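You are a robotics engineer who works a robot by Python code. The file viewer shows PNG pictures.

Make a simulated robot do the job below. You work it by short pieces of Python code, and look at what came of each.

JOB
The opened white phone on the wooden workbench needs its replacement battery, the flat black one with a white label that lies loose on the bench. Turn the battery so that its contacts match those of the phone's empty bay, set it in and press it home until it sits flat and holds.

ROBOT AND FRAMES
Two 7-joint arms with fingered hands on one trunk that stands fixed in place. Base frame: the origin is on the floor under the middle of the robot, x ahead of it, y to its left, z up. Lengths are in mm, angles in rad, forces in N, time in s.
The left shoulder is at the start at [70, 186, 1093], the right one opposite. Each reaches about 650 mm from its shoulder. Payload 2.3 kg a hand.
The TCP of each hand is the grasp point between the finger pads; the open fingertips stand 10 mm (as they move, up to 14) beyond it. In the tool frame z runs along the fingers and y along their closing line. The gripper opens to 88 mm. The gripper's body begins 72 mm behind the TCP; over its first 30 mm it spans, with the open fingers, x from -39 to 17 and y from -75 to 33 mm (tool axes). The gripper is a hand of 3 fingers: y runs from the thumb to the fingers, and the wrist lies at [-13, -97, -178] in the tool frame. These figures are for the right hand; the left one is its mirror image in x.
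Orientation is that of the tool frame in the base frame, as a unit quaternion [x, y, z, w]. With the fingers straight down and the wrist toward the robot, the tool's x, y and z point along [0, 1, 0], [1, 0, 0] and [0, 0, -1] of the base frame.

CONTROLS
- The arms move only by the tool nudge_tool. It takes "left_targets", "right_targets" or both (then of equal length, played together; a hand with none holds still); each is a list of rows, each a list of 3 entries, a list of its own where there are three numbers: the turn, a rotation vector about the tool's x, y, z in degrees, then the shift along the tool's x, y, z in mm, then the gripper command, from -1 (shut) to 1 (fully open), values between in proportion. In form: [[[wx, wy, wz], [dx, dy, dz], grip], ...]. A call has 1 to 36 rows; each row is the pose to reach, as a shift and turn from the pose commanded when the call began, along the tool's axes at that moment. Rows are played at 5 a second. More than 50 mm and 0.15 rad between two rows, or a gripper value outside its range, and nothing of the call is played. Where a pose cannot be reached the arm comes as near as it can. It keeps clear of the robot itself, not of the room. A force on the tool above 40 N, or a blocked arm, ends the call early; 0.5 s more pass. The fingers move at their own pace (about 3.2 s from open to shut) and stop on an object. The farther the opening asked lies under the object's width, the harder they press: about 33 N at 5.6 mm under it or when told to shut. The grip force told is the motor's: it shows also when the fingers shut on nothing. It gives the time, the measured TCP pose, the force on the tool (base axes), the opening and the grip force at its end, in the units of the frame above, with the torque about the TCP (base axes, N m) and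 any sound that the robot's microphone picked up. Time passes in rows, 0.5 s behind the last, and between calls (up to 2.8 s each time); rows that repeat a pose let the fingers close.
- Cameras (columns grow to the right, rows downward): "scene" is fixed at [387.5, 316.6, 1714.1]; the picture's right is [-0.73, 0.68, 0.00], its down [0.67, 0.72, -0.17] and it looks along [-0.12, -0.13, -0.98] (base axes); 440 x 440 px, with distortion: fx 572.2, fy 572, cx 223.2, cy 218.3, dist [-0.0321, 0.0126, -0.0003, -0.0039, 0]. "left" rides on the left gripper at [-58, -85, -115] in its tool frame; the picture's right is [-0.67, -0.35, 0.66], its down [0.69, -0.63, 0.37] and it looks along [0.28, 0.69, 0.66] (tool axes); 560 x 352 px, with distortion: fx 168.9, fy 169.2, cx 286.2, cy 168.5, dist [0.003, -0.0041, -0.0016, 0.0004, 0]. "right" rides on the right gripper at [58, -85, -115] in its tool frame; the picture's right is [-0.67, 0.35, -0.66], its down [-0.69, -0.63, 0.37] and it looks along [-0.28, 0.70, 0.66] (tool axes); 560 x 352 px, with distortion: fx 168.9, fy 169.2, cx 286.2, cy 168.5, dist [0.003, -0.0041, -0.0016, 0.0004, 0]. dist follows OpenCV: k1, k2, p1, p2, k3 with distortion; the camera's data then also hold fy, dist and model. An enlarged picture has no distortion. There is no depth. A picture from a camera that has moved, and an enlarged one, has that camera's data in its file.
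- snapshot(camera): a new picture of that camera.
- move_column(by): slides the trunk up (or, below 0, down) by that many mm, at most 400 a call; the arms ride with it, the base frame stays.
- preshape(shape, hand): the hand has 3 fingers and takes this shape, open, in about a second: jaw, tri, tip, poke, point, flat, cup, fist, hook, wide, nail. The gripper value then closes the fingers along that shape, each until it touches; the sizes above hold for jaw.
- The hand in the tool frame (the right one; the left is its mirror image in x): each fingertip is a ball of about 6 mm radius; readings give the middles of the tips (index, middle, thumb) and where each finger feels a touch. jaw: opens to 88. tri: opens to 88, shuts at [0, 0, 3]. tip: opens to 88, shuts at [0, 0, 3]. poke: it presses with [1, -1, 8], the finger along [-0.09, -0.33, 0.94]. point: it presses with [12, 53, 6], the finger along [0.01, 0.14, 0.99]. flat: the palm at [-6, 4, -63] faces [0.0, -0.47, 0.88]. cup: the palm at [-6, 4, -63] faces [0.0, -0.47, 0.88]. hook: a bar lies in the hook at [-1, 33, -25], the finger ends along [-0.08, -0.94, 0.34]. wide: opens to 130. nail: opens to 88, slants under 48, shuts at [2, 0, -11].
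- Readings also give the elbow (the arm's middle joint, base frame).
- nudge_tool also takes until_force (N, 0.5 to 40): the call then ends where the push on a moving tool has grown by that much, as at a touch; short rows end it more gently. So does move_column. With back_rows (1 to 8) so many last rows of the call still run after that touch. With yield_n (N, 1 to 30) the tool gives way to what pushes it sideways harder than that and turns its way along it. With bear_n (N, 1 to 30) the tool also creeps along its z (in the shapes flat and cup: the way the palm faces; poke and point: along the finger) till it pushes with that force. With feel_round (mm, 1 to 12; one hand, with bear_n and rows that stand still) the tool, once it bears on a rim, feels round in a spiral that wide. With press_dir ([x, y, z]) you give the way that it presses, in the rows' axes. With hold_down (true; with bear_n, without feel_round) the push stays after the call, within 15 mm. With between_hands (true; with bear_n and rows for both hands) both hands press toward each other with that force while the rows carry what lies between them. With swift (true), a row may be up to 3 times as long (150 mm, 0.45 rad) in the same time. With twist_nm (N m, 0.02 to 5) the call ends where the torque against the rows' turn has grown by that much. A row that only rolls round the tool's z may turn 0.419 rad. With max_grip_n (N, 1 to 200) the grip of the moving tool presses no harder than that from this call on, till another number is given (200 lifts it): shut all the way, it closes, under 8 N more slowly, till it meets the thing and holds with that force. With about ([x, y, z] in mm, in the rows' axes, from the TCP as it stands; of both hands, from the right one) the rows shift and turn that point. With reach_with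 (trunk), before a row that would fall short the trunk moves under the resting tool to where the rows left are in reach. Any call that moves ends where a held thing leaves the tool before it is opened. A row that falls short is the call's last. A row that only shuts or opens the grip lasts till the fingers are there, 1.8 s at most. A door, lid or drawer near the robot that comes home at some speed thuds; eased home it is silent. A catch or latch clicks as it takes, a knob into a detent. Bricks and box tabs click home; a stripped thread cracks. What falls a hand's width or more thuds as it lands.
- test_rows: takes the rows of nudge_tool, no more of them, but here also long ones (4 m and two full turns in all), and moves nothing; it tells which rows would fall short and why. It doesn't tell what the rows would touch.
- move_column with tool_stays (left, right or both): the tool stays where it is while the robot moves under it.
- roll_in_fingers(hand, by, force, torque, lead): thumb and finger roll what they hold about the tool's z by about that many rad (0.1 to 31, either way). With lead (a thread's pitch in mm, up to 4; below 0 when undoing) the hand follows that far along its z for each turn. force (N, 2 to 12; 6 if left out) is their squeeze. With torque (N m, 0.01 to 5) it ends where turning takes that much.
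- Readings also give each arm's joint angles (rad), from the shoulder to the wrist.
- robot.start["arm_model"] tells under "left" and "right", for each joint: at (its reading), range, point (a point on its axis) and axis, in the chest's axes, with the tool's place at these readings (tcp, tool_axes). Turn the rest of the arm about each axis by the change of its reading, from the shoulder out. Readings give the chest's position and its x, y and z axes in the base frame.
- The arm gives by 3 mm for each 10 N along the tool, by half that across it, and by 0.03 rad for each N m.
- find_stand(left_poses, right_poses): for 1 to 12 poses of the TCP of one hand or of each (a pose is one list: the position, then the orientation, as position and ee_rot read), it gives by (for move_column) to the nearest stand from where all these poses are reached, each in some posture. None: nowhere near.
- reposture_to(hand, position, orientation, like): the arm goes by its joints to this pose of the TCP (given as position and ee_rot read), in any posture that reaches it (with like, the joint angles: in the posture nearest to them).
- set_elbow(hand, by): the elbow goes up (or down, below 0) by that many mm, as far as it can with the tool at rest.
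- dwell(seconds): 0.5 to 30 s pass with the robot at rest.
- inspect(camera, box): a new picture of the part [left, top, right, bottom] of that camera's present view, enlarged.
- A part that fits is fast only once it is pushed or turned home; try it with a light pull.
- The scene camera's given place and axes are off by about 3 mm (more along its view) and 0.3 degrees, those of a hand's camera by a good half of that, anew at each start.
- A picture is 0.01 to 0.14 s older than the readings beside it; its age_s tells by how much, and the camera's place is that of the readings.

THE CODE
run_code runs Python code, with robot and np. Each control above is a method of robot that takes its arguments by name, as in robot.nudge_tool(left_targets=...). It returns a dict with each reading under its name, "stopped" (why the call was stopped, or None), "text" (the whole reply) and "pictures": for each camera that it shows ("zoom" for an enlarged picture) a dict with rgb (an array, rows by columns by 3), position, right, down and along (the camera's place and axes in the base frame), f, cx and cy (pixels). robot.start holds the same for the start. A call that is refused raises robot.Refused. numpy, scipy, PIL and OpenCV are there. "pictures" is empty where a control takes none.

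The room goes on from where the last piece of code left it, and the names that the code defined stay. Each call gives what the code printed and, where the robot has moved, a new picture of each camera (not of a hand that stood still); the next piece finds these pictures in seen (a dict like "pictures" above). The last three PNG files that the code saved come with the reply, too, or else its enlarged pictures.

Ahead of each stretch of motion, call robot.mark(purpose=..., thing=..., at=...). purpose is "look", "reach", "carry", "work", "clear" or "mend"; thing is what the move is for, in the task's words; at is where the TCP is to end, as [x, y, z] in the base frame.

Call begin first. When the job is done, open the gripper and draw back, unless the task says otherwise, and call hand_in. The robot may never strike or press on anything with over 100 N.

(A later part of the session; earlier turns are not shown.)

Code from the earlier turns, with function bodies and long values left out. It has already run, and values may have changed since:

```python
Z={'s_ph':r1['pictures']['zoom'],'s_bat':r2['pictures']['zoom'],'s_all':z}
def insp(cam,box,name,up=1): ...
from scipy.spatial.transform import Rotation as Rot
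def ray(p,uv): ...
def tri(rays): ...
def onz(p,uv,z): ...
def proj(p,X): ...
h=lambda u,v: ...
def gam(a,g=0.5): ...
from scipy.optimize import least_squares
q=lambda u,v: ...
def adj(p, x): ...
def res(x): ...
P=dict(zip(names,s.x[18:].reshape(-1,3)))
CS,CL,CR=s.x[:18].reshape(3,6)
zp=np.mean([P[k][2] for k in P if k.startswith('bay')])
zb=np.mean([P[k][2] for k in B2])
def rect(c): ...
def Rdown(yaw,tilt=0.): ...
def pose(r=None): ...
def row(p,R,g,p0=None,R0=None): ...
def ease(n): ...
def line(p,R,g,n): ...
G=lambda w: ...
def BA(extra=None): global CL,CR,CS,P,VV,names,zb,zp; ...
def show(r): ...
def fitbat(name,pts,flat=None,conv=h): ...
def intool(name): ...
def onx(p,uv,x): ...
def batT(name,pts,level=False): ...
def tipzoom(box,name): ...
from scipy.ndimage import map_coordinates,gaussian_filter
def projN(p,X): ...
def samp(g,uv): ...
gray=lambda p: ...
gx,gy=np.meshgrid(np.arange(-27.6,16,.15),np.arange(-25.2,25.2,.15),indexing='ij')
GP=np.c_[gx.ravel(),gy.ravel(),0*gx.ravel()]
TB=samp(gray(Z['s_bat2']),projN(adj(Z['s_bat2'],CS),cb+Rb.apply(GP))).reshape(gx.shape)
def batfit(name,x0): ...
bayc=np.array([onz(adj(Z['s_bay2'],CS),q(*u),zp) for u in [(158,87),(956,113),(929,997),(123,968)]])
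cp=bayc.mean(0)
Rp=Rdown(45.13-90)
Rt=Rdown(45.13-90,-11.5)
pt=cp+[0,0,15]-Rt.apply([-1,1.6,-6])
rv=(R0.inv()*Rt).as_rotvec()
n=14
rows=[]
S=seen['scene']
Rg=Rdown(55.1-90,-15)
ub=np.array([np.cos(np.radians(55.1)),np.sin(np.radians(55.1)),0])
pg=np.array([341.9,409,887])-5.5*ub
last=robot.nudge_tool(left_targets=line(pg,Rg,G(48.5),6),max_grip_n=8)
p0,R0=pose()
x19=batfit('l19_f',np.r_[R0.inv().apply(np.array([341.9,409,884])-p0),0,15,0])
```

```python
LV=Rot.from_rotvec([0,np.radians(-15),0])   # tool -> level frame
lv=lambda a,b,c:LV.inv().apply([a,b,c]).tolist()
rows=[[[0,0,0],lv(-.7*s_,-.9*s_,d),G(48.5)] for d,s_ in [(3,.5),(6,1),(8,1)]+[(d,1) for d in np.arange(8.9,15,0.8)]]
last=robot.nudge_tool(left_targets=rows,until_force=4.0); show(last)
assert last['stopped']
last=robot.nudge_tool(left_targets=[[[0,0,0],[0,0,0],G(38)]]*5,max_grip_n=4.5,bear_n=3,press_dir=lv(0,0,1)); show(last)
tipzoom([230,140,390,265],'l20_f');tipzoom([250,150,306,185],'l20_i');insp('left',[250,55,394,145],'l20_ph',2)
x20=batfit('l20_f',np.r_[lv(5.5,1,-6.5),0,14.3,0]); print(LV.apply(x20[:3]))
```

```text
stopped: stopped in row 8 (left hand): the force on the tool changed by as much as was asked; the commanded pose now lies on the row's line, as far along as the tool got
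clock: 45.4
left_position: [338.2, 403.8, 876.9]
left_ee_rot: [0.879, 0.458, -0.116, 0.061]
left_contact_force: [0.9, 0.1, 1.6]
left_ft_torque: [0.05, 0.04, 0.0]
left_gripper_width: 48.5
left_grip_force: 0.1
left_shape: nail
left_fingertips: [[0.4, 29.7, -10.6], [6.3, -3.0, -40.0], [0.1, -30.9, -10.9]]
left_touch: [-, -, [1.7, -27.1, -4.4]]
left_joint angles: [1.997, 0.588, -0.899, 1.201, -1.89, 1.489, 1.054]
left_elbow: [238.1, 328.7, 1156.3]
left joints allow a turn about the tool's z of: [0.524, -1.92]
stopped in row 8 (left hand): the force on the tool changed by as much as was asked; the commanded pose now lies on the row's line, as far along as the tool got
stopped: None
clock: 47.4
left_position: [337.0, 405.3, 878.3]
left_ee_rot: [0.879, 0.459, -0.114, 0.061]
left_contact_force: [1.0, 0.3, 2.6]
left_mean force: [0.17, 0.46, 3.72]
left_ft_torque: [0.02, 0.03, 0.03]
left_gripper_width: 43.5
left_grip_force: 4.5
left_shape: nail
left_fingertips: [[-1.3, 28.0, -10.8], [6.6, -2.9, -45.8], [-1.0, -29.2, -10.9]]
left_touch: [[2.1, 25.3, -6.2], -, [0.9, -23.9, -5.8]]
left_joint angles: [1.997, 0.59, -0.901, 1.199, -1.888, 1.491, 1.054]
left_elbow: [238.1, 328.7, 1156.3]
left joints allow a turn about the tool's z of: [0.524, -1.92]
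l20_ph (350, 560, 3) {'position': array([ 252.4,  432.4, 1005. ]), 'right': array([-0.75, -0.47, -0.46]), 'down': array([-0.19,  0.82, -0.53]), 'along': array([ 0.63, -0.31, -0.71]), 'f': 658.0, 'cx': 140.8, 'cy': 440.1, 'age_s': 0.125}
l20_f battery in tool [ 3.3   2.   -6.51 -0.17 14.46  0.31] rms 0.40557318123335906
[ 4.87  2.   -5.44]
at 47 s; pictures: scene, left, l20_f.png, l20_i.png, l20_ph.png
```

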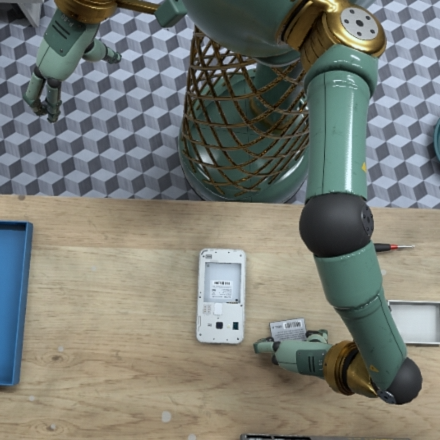

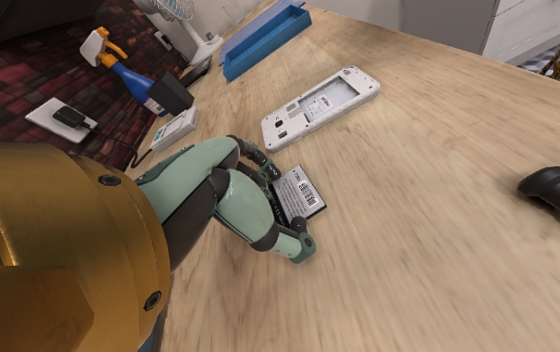

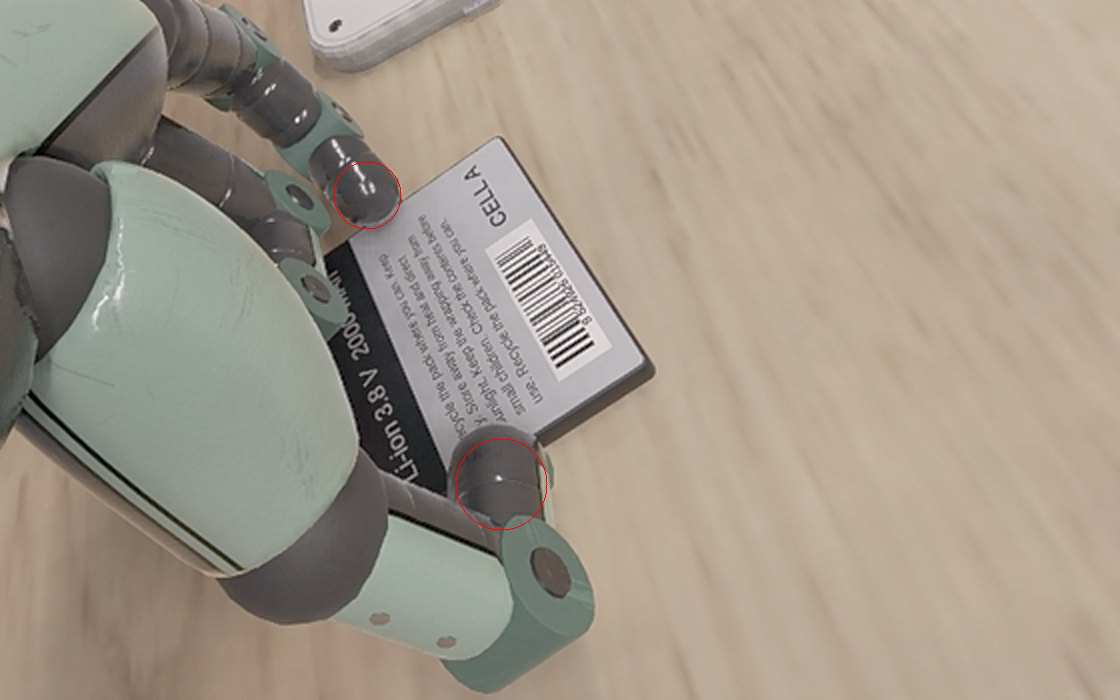

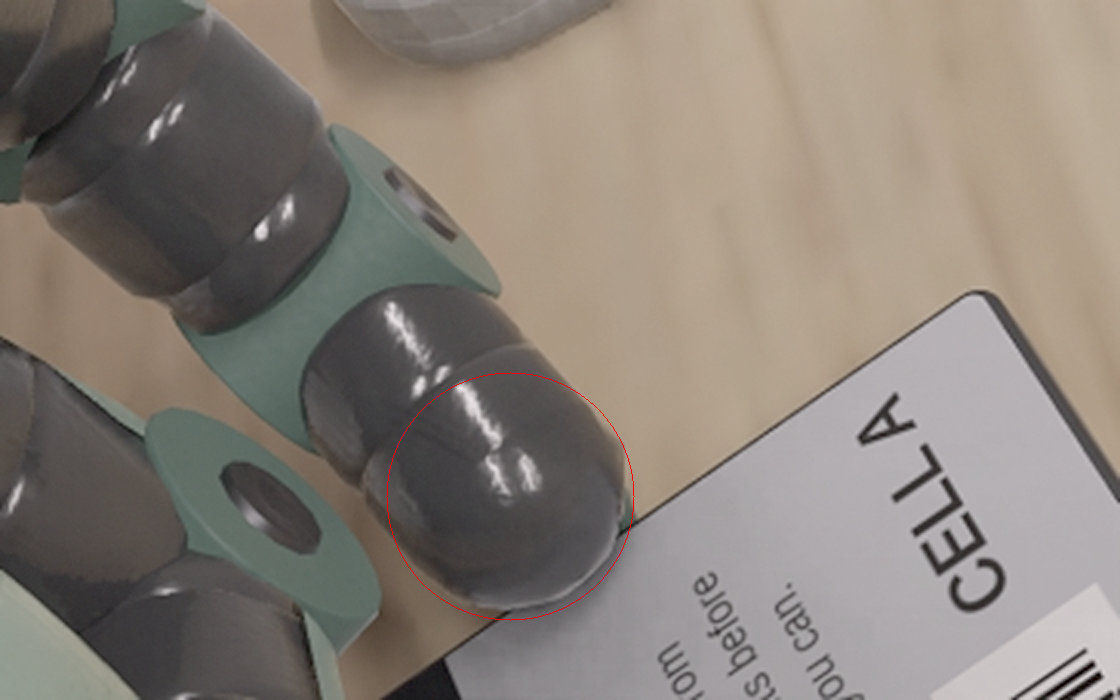

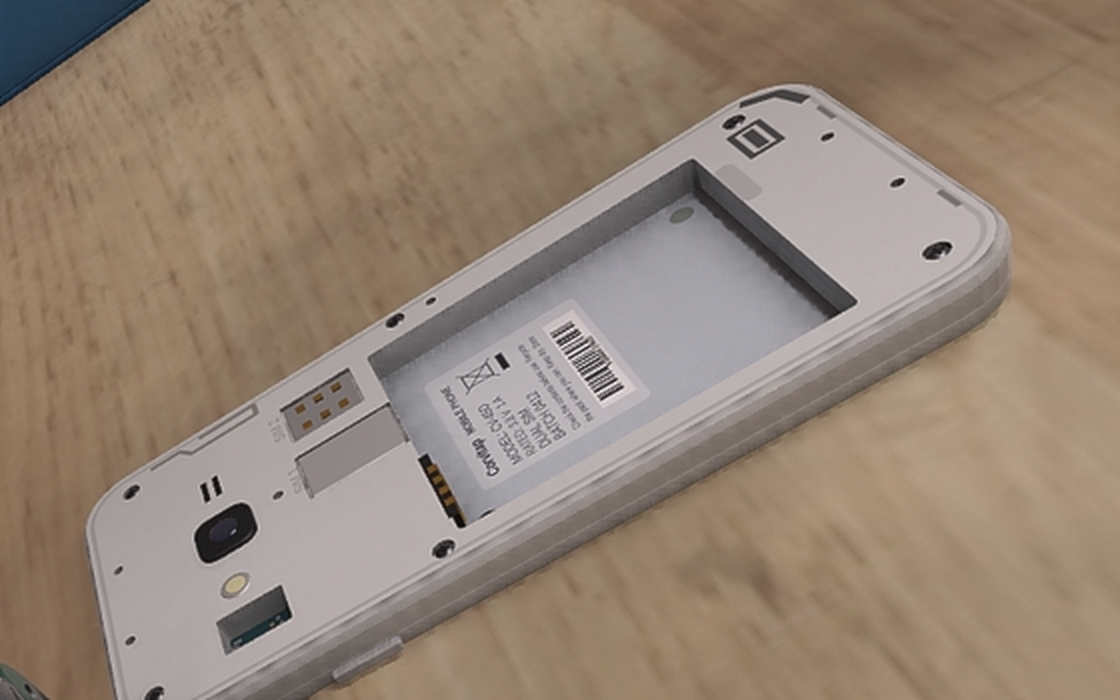

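```python
def scenefit(name,x0,z,mask):
    pl=adj(Z[name],CS); g=gray(Z[name]); x=np.array(x0,float)
    for sg in (10,5,2.5,1.3):
        def hp(a): return gaussian_filter(a*mask,sg)/np.maximum(gaussian_filter(mask*1.,sg),1e-3)
        T=hp(TB)[mask]; T=(T-T.mean())/T.std()
        def f(x):
            I=hp(samp(g,projN(pl,np.r_[x[:2],z]+Rdown(x[2]-90).apply(GP))).reshape(gx.shape))[mask]
            return ((I-I.mean())/I.std()-T)[::3]
        s=least_squares(lambda d:f(x+d-10),np.full(3,10.),diff_step=2e-3,loss='soft_l1',f_scale=.3,max_nfev=25); x=x+s.x-10
    print(name,x,'rms',np.sqrt(np.mean(s.fun**2))); return x
insp('scene',[252,303,326,377],'s20',2)
xs=scenefit('s20',[341.9,408.5,55],zb,gx<-14)
dB=np.r_[cp[:2]-xs[:2],0]; print('bay in battery frame (scene)',Rdown(xs[2]-90).inv().apply(dB),xs[2]-45.13)
PM={k:Rp.inv().apply(v-cp) for k,v in zip(['bay_nearR','bay_nearL','bay_farL','bay_farR'],bayc)}
for k in P:
    if k.startswith('screw') or k=='dot': PM[k]=Rp.inv().apply(P[k]-cp)
for k,u in dict(hole1=(348,135),hole2=(491,135),hole3=(183,577)).items(): PM[k]=Rp.inv().apply(onz(adj(Z['s17'],CS),h(*u),zp)-cp)
print(PM)
def phT(name,pts,x0):
    pl=intool(name)
    f=lambda x:np.concatenate([proj(pl,x[:3]+Rot.from_rotvec(np.radians(x[3:])).apply(PM[k]))-h(*u) for k,u in pts.items()])
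    s=least_squares(f,np.array(x0,float)); print('bay in tool',s.x,'rms',np.sqrt(np.mean(s.fun**2))); return s.x
RV=lambda x:Rot.from_rotvec(np.radians(x[3:]))
xp=phT('l20_ph',dict(bay_nearR=(694,158),bay_nearL=(858,302),bay_farR=(367,356),bay_farL=(463,529),screw_nearR=(733,122),screw_nearL=(937,251),screw_midR=(395,320),screw_midL=(444,549),dot=(681,215),hole1=(827,136),hole2=(897,182),hole3=(431,301)),[-90,85,15,0,15,10])
print('bay in battery frame (hand)',RV(x20).inv().apply(xp[:3]-x20[:3]),np.degrees((RV(x20).inv()*RV(xp)).as_rotvec()),'level',LV.apply(xp[:3]-x20[:3]))
p0,R0=pose(); print('tool level frame by reading',(R0*LV.inv()).inv().apply(dB),np.degrees((Rg.inv()*R0).as_rotvec()))
```

```text
s20 (440, 440, 3) {'position': array([ 387.5,  316.6, 1714.1]), 'right': array([-0.73,  0.68,  0.  ]), 'down': array([ 0.67,  0.72, -0.17]), 'along': array([-0.12, -0.13, -0.98]), 'f': 3371.2, 'cx': -170.2, 'cy': -500.2, 'age_s': 0.11}
s20 [342.39 408.15  55.15] rms 0.1804248416073085
bay in battery frame (scene) [-93.8  83.6   0. ] 10.022353763100078
{'bay_nearR': array([-28.83,  26.38,   0.  ]), 'bay_nearL': array([-28.94, -26.41,   0.  ]), 'bay_farL': array([ 28.91, -26.34,   0.  ]), 'bay_farR': array([28.87, 26.37,  0.  ]), 'dot': array([-23.82,  22.07,   4.84]), 'screw_midL': array([ 32.06, -28.27,  -0.26]), 'screw_midR': array([21.89, 31.64, -0.44]), 'screw_nearL': array([-39.88, -25.05,  -0.35]), 'screw_nearR': array([-36.88,  28.99,  -0.27]), 'hole1': array([-43.45,  11.69,   0.  ]), 'hole2': array([-44.11,  -7.27,   0.  ]), 'hole3': array([15.48, 31.18,  0.  ])}
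bay in tool [-88.82  85.72  14.59   1.14  14.71  10.12] rms 0.5193756770505963
bay in battery frame (hand) [-94.04  84.2   -2.26] [0.07 0.27 9.86] level [-94.44  83.72  -3.46]
tool level frame by reading [-93.81  83.57  -0.02] [-0.16  0.14 -0.02]
at 47 s; pictures: s20.png
```

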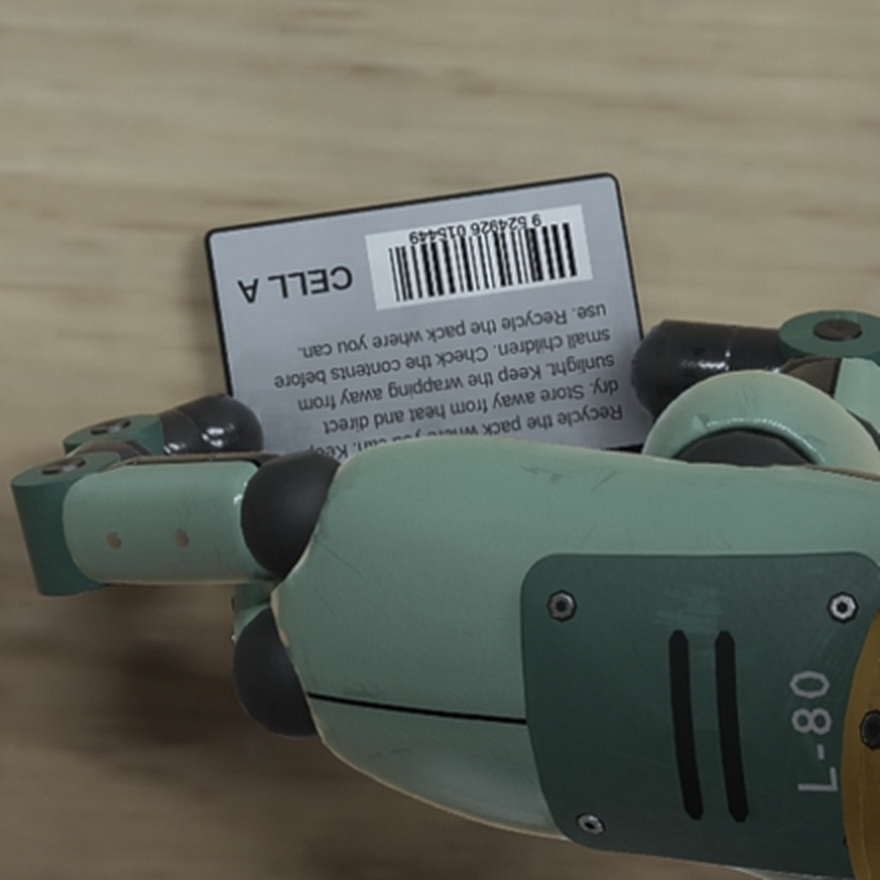

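```python
d=np.array([-94.4,83.65,0]); c0=np.array([4.9,1.0,0]); rows=[]
for up,s_ in [(1.2,0),(3,0),(9,.02),(16,.14),(18,.38),(18,.66),(17.5,.88),(15.5,.98),(12,1)]:
    Rz=Rot.from_rotvec([0,0,np.radians(10*s_)])
    rows.append([lv(0,0,10*s_),lv(*(d*s_+c0-Rz.apply(c0)-[0,0,up])),G(38)])
robot.mark(purpose='carry',thing='replacement battery',at=[353,280.3,888.5])
last=robot.nudge_tool(left_targets=rows); show(last)
insp('left',[230,130,390,265],'l21_f',2);insp('scene',[184,240,264,320],'s21',2);
```

```text
stopped: None
clock: 49.6
left_position: [352.6, 279.9, 889.3]
left_ee_rot: [0.914, 0.384, -0.121, 0.05]
left_contact_force: [0.1, -0.2, 0.7]
left_ft_torque: [0.03, -0.01, 0.0]
left_gripper_width: 43.2
left_grip_force: 4.8
left_shape: nail
left_fingertips: [[-1.0, 28.7, -10.4], [6.6, -2.9, -45.8], [0.4, -29.8, -11.0]]
left_touch: [[2.8, 25.7, -5.5], -, [1.9, -24.8, -4.8]]
left_joint angles: [2.143, 0.159, -0.798, 1.719, -1.815, 1.349, 0.887]
left_elbow: [267.2, 239.3, 1205.7]
left joints allow a turn about the tool's z of: [1.571, -1.047]
l21_f (350, 560, 3) {'position': array([ 273.1,  321. , 1015.3]), 'right': array([-0.82, -0.34, -0.46]), 'down': array([-0.05,  0.85, -0.53]), 'along': array([ 0.57, -0.41, -0.71]), 'f': 437.7, 'cx': 218.2, 'cy': 99.4, 'age_s': 0.116}
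s21 (440, 440, 3) {'position': array([ 387.5,  316.6, 1714.1]), 'right': array([-0.73,  0.68,  0.  ]), 'down': array([ 0.67,  0.72, -0.17]), 'along': array([-0.12, -0.13, -0.98]), 'f': 3139.5, 'cx': 215.0, 'cy': -119.3, 'age_s': 0.101}
at 50 s; pictures: scene, left, l21_f.png, s21.png
```

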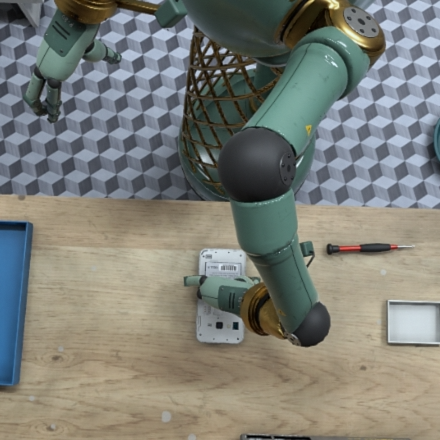

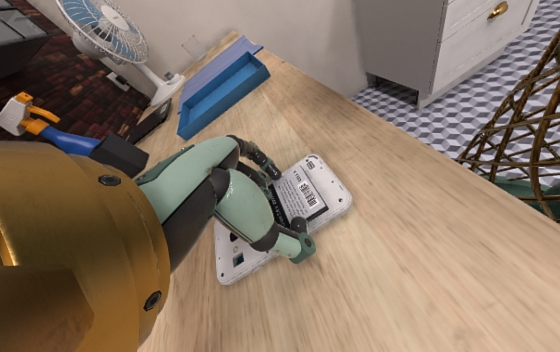

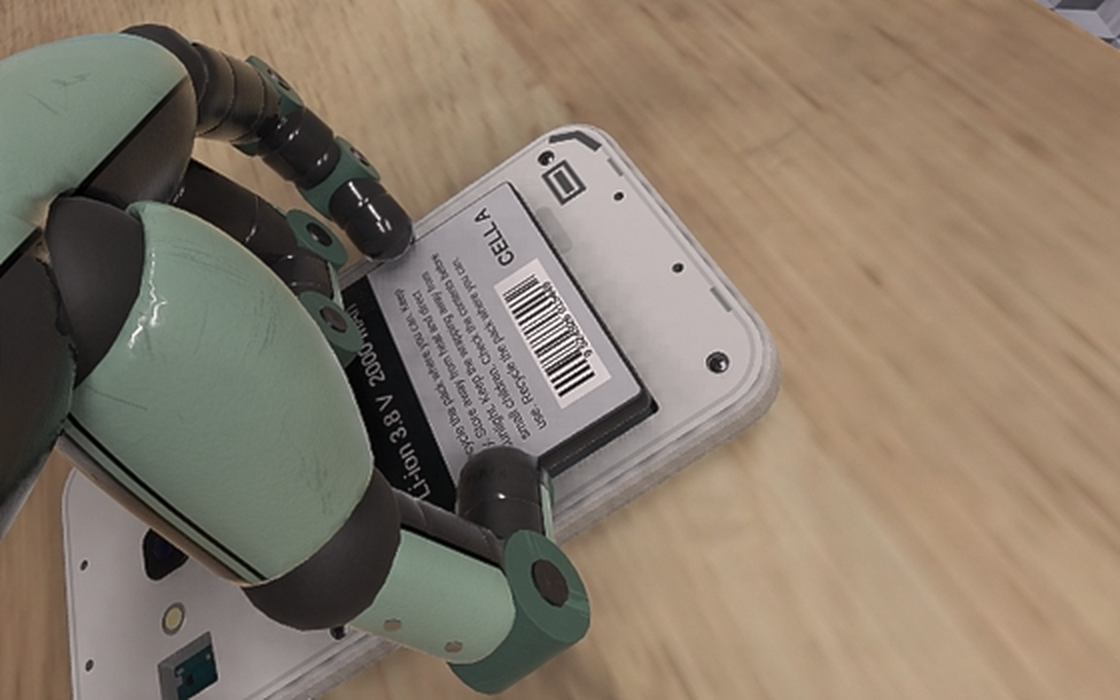

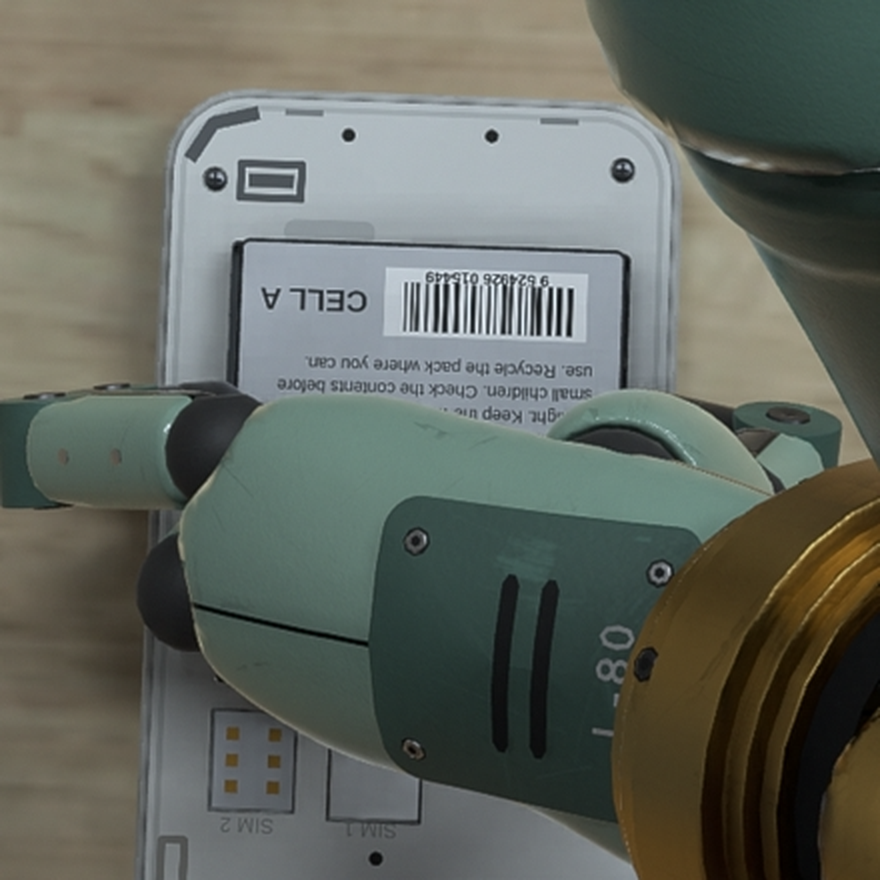

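```python
x21=batfit('l21_f',x20)
xp=phT('l21_f',dict(bay_nearL=(659,409),screw_nearR=(546,158),screw_nearL=(716,362),hole1=(618,196),hole2=(677,267.5),screw_midL=(337,629)),[5,2,0,0,15,0])
print('battery in bay frame (hand)',RV(xp).inv().apply(x21[:3]-xp[:3]),np.degrees((RV(xp).inv()*RV(x21)).as_rotvec()))
for dz in (5,7,9):
    xs=scenefit('s21',[357,283,45.1],zp+dz,gx<-10); print(dz,Rp.inv().apply(np.r_[xs[:2]-cp[:2],0]))
for u in [(626,969),(879,979),(687,965),(825,970)]: print(Rp.inv().apply(onz(adj(Z['s_bay2'],CS),q(*u),zp)-cp))
```

```text
l21_f battery in tool [ 3.4   1.82 -5.88 -0.23 15.67  0.59] rms 0.35950678138739645
bay in tool [ 6.04  1.79 -0.11  0.66 14.17  0.57] rms 0.23311560576080628
battery in bay frame (hand) [-1.15 -0.02 -6.24] [-0.88  1.51 -0.09]
s21 [356.62 282.68  45.18] rms 0.28004230706286287
5 [-1.07 -0.04  0.  ]
s21 [356.74 282.79  45.18] rms 0.2886139393914036
7 [-0.9  -0.03  0.  ]
s21 [356.87 282.9   45.19] rms 0.3226491633075858
9 [-0.73 -0.02  0.  ]
[27.79 -6.49  0.  ]
[ 27.86 -23.04   0.  ]
[ 27.39 -10.47   0.  ]
[ 27.4 -19.5   0. ]
at 50 s; pictures: none, as the robot has not moved
```

```python
robot.mark(purpose='carry',thing='replacement battery',at=[353.2,280.5,885.5])
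rows=[[[0,-a,0],lv(u,0,dn),G(38)] for a,u,dn in [(1.5,.5,.3),(3,.75,.9),(3,.75,1.7),(2.5,.75,2.5),(2,.75,3.3),(1.5,.75,4.1),(1.5,.75,4.9),(1.5,.75,5.7)]]
last=robot.nudge_tool(left_targets=rows,about=[3.9,1,-3.5],until_force=2.5); show(last)
insp('left',[230,130,390,265],'l22_f',2);insp('scene',[184,240,264,320],'s22',2);
x22=batfit('l22_f',x21)
```

```text
stopped: stopped in row 8 (left hand): the force on the tool changed by as much as was asked; the commanded pose now lies on the row's line, as far along as the tool got
clock: 51.9
left_position: [353.3, 279.9, 884.5]
left_ee_rot: [0.913, 0.381, -0.133, 0.055]
left_contact_force: [0.1, -0.4, 1.0]
left_ft_torque: [0.07, 0.05, -0.03]
left_gripper_width: 43.2
left_grip_force: 4.5
left_shape: nail
left_fingertips: [[-1.0, 28.7, -10.4], [6.6, -2.9, -45.8], [-1.2, -29.6, -10.9]]
left_touch: [[2.8, 25.7, -4.7], -, [1.9, -25.5, -3.6]]
left_joint angles: [2.117, 0.176, -0.791, 1.681, -1.824, 1.367, 0.913]
left_elbow: [269.6, 241.7, 1195.9]
left joints allow a turn about the tool's z of: [1.396, -1.047]
stopped in row 8 (left hand): the force on the tool changed by as much as was asked; the commanded pose now lies on the row's line, as far along as the tool got
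l22_f (350, 560, 3) {'position': array([ 275.9,  323.7, 1011.9]), 'right': array([-0.83, -0.35, -0.44]), 'down': array([-0.06,  0.84, -0.54]), 'along': array([ 0.55, -0.42, -0.72]), 'f': 437.7, 'cx': 218.2, 'cy': 99.4, 'age_s': 0.104}
s22 (440, 440, 3) {'position': array([ 387.5,  316.6, 1714.1]), 'right': array([-0.73,  0.68,  0.  ]), 'down': array([ 0.67,  0.72, -0.17]), 'along': array([-0.12, -0.13, -0.98]), 'f': 3139.5, 'cx': 215.0, 'cy': -119.3, 'age_s': 0.122}
l22_f battery in tool [ 3.2   1.9  -5.94  0.16 15.61  0.13] rms 0.3583752722598099
at 52 s; pictures: scene, left, l22_f.png, s22.png
```

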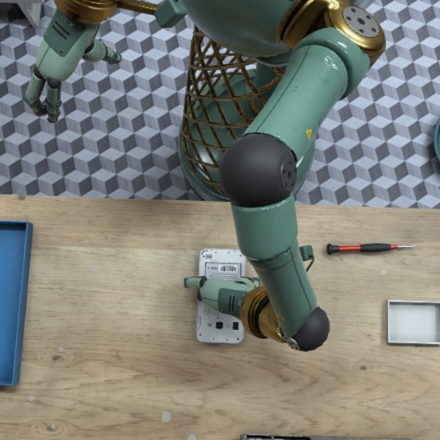

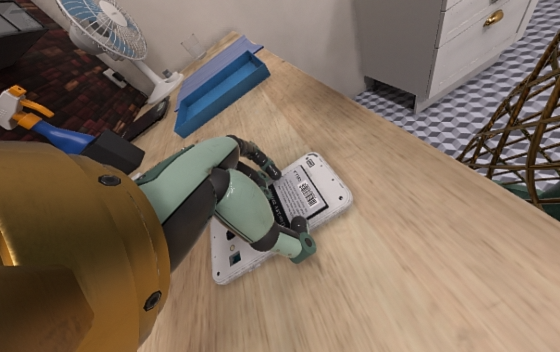

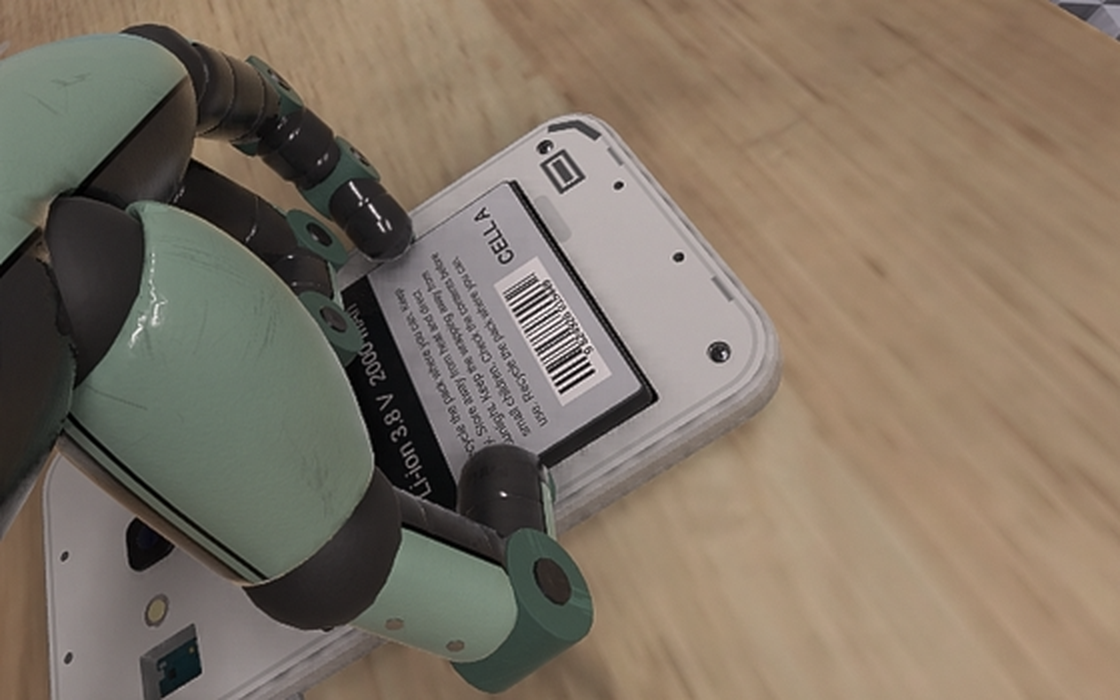

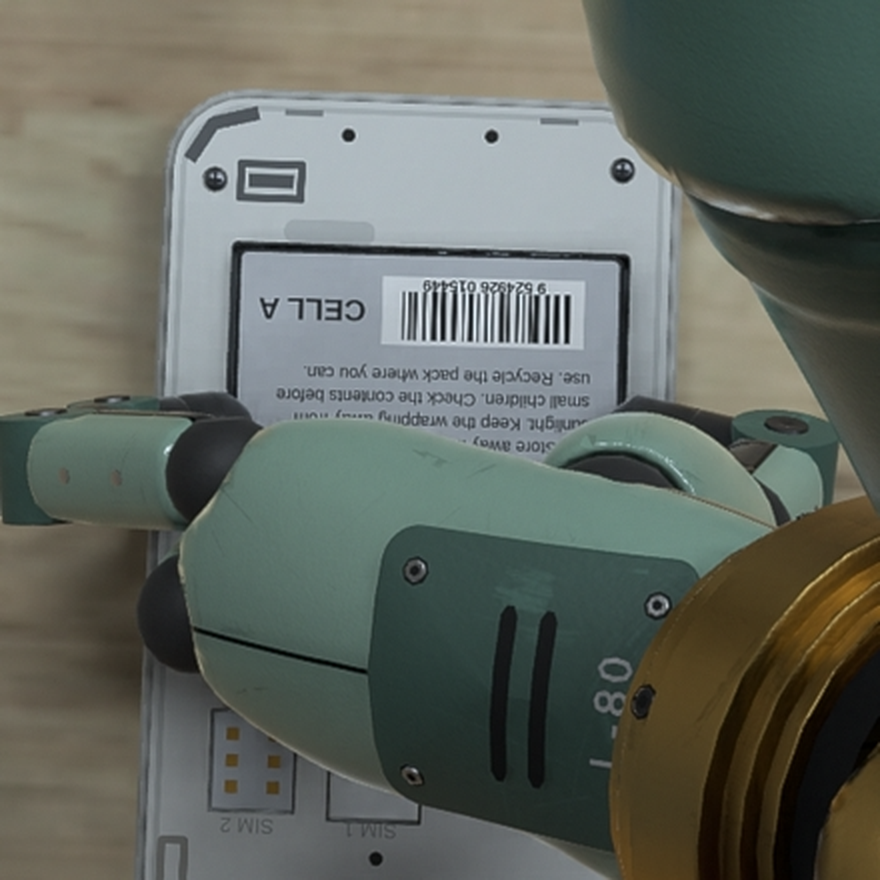

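```python
xp=phT('l22_f',dict(bay_nearL=(658,398),screw_nearR=(545,147),screw_nearL=(719,351),hole1=(618,185),hole2=(678.5,257)),xp)
def rel(xb,xp): print('battery in bay frame',RV(xp).inv().apply(xb[:3]-xp[:3]),np.degrees((RV(xp).inv()*RV(xb)).as_rotvec()))
rel(x22,xp)
robot.mark(purpose='clear',thing='replacement battery',at=[357,283,906])
R1=Rdown(45.13-90)
rows=[[[0,0,0],[0,0,0],G(50)],[[0,0,0],lv(0,0,-.3),G(54)],[[0,0,0],lv(0,0,-1),G(56)]]+line([357,283,906],R1,G(56),6)[1:]
last=robot.nudge_tool(left_targets=rows); show(last)
last=robot.preshape(shape='poke',hand='left'); show(last)
insp('left',[240,140,400,290],'l23_f',2);insp('scene',[184,240,264,320],'s23',2);insp('right',[10,60,130,140],'r23',2);
```

```text
bay in tool [ 3.1   0.93 -7.13  1.32 19.32  0.49] rms 0.29592504209884196
battery in bay frame [-0.29  1.    1.14] [-1.1  -3.71 -0.51]
stopped: None
clock: 54.6
left_position: [356.0, 282.9, 905.4]
left_ee_rot: [0.924, 0.382, 0.0, 0.0]
left_contact_force: [-0.7, 0.5, 1.5]
left_ft_torque: [-0.02, -0.01, -0.01]
left_gripper_width: 56.3
left_grip_force: 0.1
left_shape: nail
left_fingertips: [[-0.3, 34.4, -6.3], [7.3, -2.7, -39.1], [-0.6, -35.3, -7.5]]
left_joint angles: [2.3, 0.04, -0.824, 1.977, -1.67, 1.203, 0.606]
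left_elbow: [249.1, 210.2, 1233.3]
left joints allow a turn about the tool's z of: [2.793, -1.047]
stopped: None
clock: 56.2
left_position: [356.1, 283.3, 905.2]
left_ee_rot: [0.924, 0.382, 0.001, 0.001]
left_contact_force: [0.1, 0.2, 0.3]
left_ft_torque: [0.0, 0.0, 0.0]
left_gripper_width: 0.1
left_grip_force: 0.0
left_shape: poke
left_fingertips: [[-2.3, 1.3, 3.3], [7.9, -1.6, -35.7], [-11.3, 1.8, -30.3]]
left_joint angles: [2.299, 0.044, -0.824, 1.974, -1.672, 1.203, 0.607]
left_elbow: [250.8, 212.6, 1231.4]
l23_f (350, 560, 3) {'position': array([ 254.4,  302.5, 1022.2]), 'right': array([-0.72, -0.23, -0.66]), 'down': array([ 0.04,  0.93, -0.37]), 'along': array([ 0.69, -0.29, -0.66]), 'f': 393.3, 'cx': 201.1, 'cy': 66.0, 'age_s': 0.101}
s23 (440, 440, 3) {'position': array([ 387.5,  316.6, 1714.1]), 'right': array([-0.73,  0.68,  0.  ]), 'down': array([ 0.67,  0.72, -0.17]), 'along': array([-0.12, -0.13, -0.98]), 'f': 3139.5, 'cx': 215.0, 'cy': -119.3, 'age_s': 0.119}
r23 (350, 560, 3) {'position': array([ 243.7,   77.6, 1216.3]), 'right': array([ 0.35, -0.67,  0.66]), 'down': array([-0.63, -0.69, -0.36]), 'along': array([ 0.69, -0.28, -0.66]), 'f': 712.4, 'cx': 1213.4, 'cy': 468.9, 'age_s': 0.114}
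at 56 s; pictures: scene, left, l23_f.png, s23.png, r23.png
```

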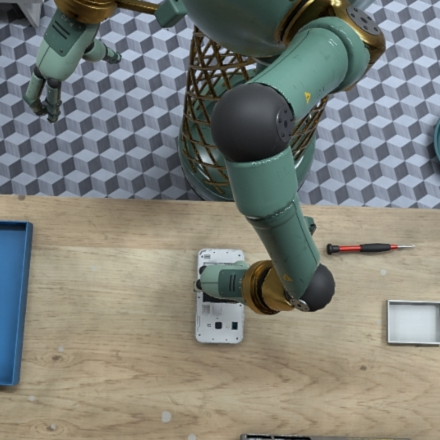

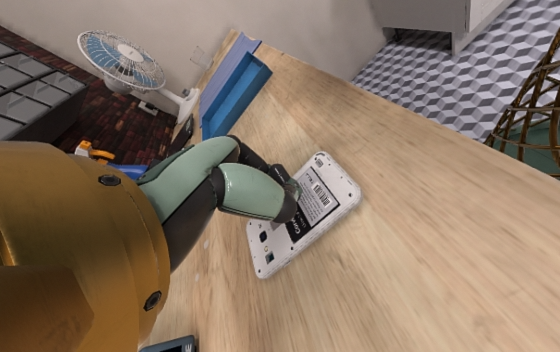

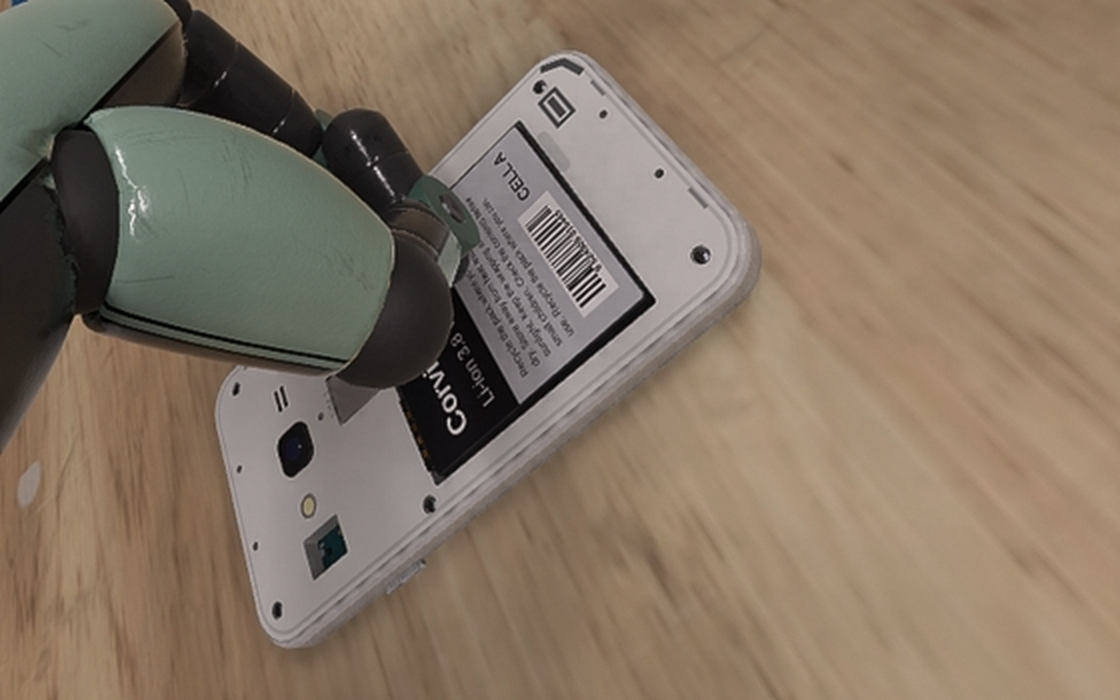

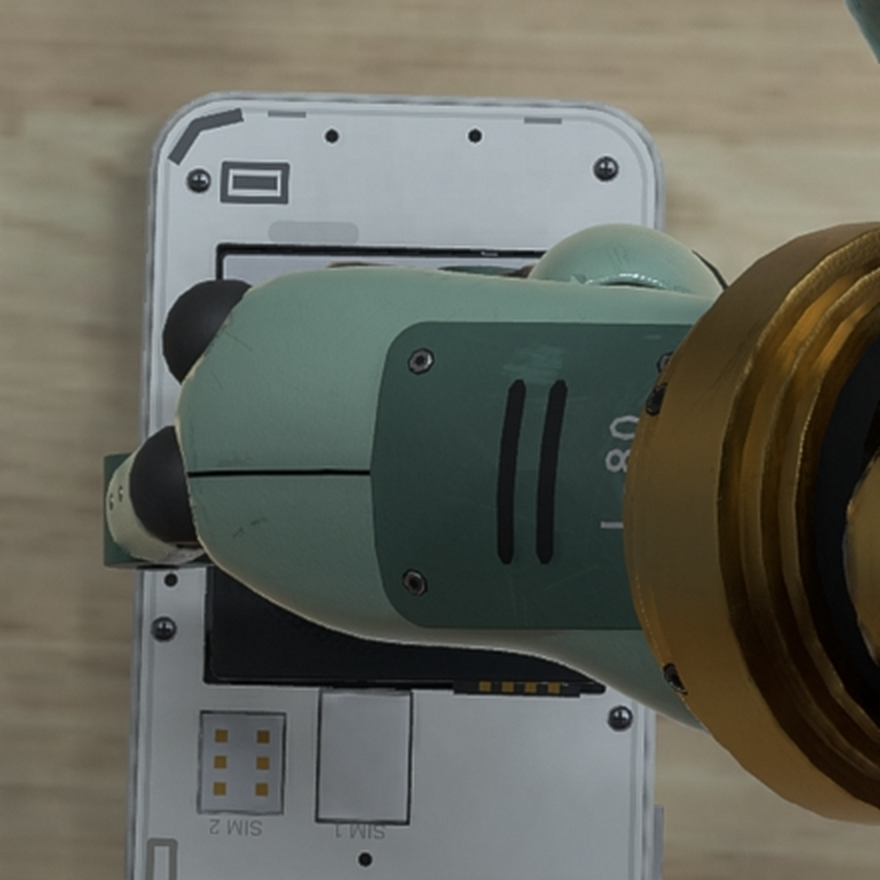

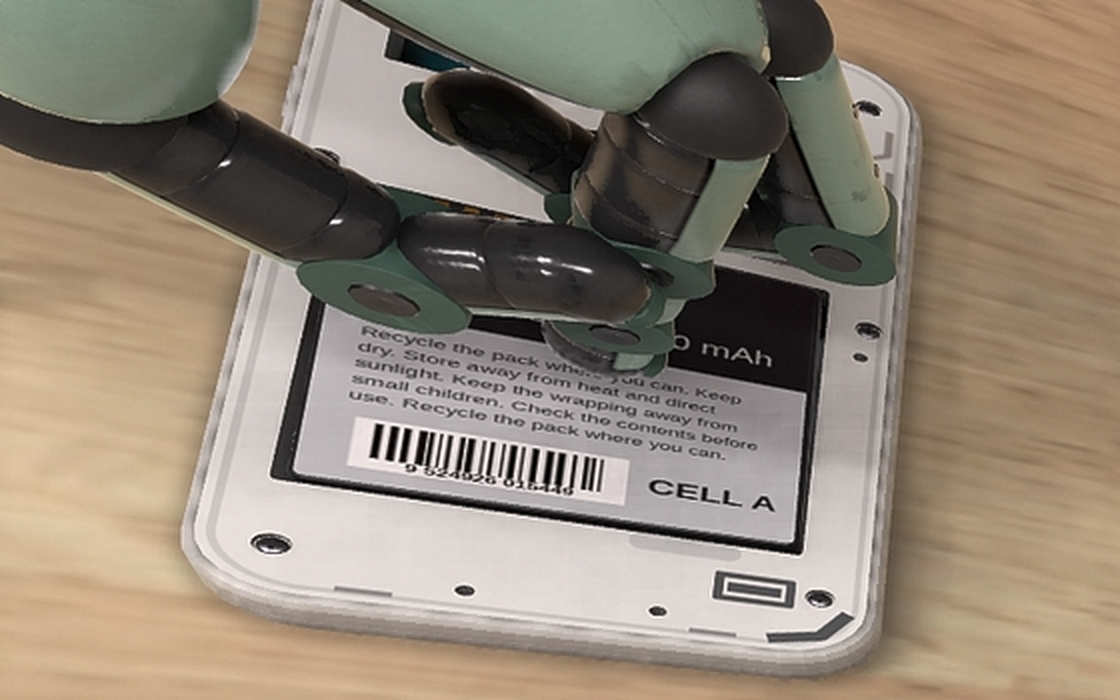

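```python
insp('left',[280,160,360,250],'l23_b',2)
robot.mark(purpose='work',thing='replacement battery',at=[359,283,896])
rows=[[[0,0,0],[1.8*s_,1.5*s_,dn],-1] for dn,s_ in [(2.5,.5),(5,1),(6.5,1)]+[(dn,1) for dn in np.arange(7.5,18,1.0)]]
last=robot.nudge_tool(left_targets=rows,until_force=16); print(last['text'])
insp('right',[10,60,130,140],'r24',2);insp('left',[280,160,360,250],'l24_b',2);
```

```text
l23_b (350, 560, 3) {'position': array([ 254.4,  302.5, 1022.2]), 'right': array([-0.72, -0.23, -0.66]), 'down': array([ 0.04,  0.93, -0.37]), 'along': array([ 0.69, -0.29, -0.66]), 'f': 656.8, 'cx': 148.4, 'cy': 33.0, 'age_s': 0.101}
clock: 59.4
left_position: [359.2, 284.0, 896.0]
left_ee_rot: [0.924, 0.383, 0.002, 0.003]
left_contact_force: [0.2, -0.3, 4.1]
left_ft_torque: [0.01, 0.01, 0.0]
left_gripper_width: 0.1
left_grip_force: 0.1
left_shape: poke
left_fingertips: [[-2.0, 0.0, 1.4], [7.6, -3.1, -40.3], [-5.2, -3.4, -34.0]]
left_touch: [[-3.6, 2.8, 9.2], -, -]
left_joint angles: [2.265, 0.066, -0.803, 1.953, -1.646, 1.192, 0.588]
left_elbow: [255.5, 216.5, 1225.9]
right_position: [328.5, 19.5, 1099.0]
right_ee_rot: [0.707, 0.707, -0.002, -0.001]
right_contact_force: [0.4, 0.5, 0.0]
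right_ft_torque: [-0.01, 0.0, -0.02]
right_gripper_width: 87.7
right_grip_force: 0.0
right_shape: jaw
right_fingertips: [[4.6, 49.4, 2.1], [-9.3, 50.7, 2.5], [-0.5, -50.7, 1.1]]
right_joint angles: [2.597, 0.178, 1.401, 1.81, 1.915, 1.395, -1.574]
right_elbow: [193.2, -204.8, 1286.5]
left joints allow a turn about the tool's z of: [2.967, -1.047]
trunk travel left (down, up): [-652.0, 188.0]
chest position: [4.1, 1.2, 1094.3]
chest axes: [[1.0, 0.0001, -0.0035], [-0.0001, 1.0, -0.0014], [0.0035, 0.0014, 1.0]]
heard: snap
stopped in row 14 (left hand): the force on the tool changed by as much as was asked; the commanded pose now lies on the row's line, as far along as the tool got
r24 (350, 560, 3) {'position': array([ 243.5,   77.8, 1216.2]), 'right': array([ 0.35, -0.67,  0.66]), 'down': array([-0.63, -0.69, -0.36]), 'along': array([ 0.69, -0.28, -0.66]), 'f': 712.4, 'cx': 1213.4, 'cy': 468.9, 'age_s': 0.112}
l24_b (350, 560, 3) {'position': array([ 256.5,  303.5, 1012.5]), 'right': array([-0.72, -0.23, -0.66]), 'down': array([ 0.04,  0.93, -0.37]), 'along': array([ 0.7 , -0.29, -0.66]), 'f': 656.8, 'cx': 148.4, 'cy': 33.0, 'age_s': 0.099}
at 59 s; pictures: scene, left, l23_b.png, r24.png, l24_b.png
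```

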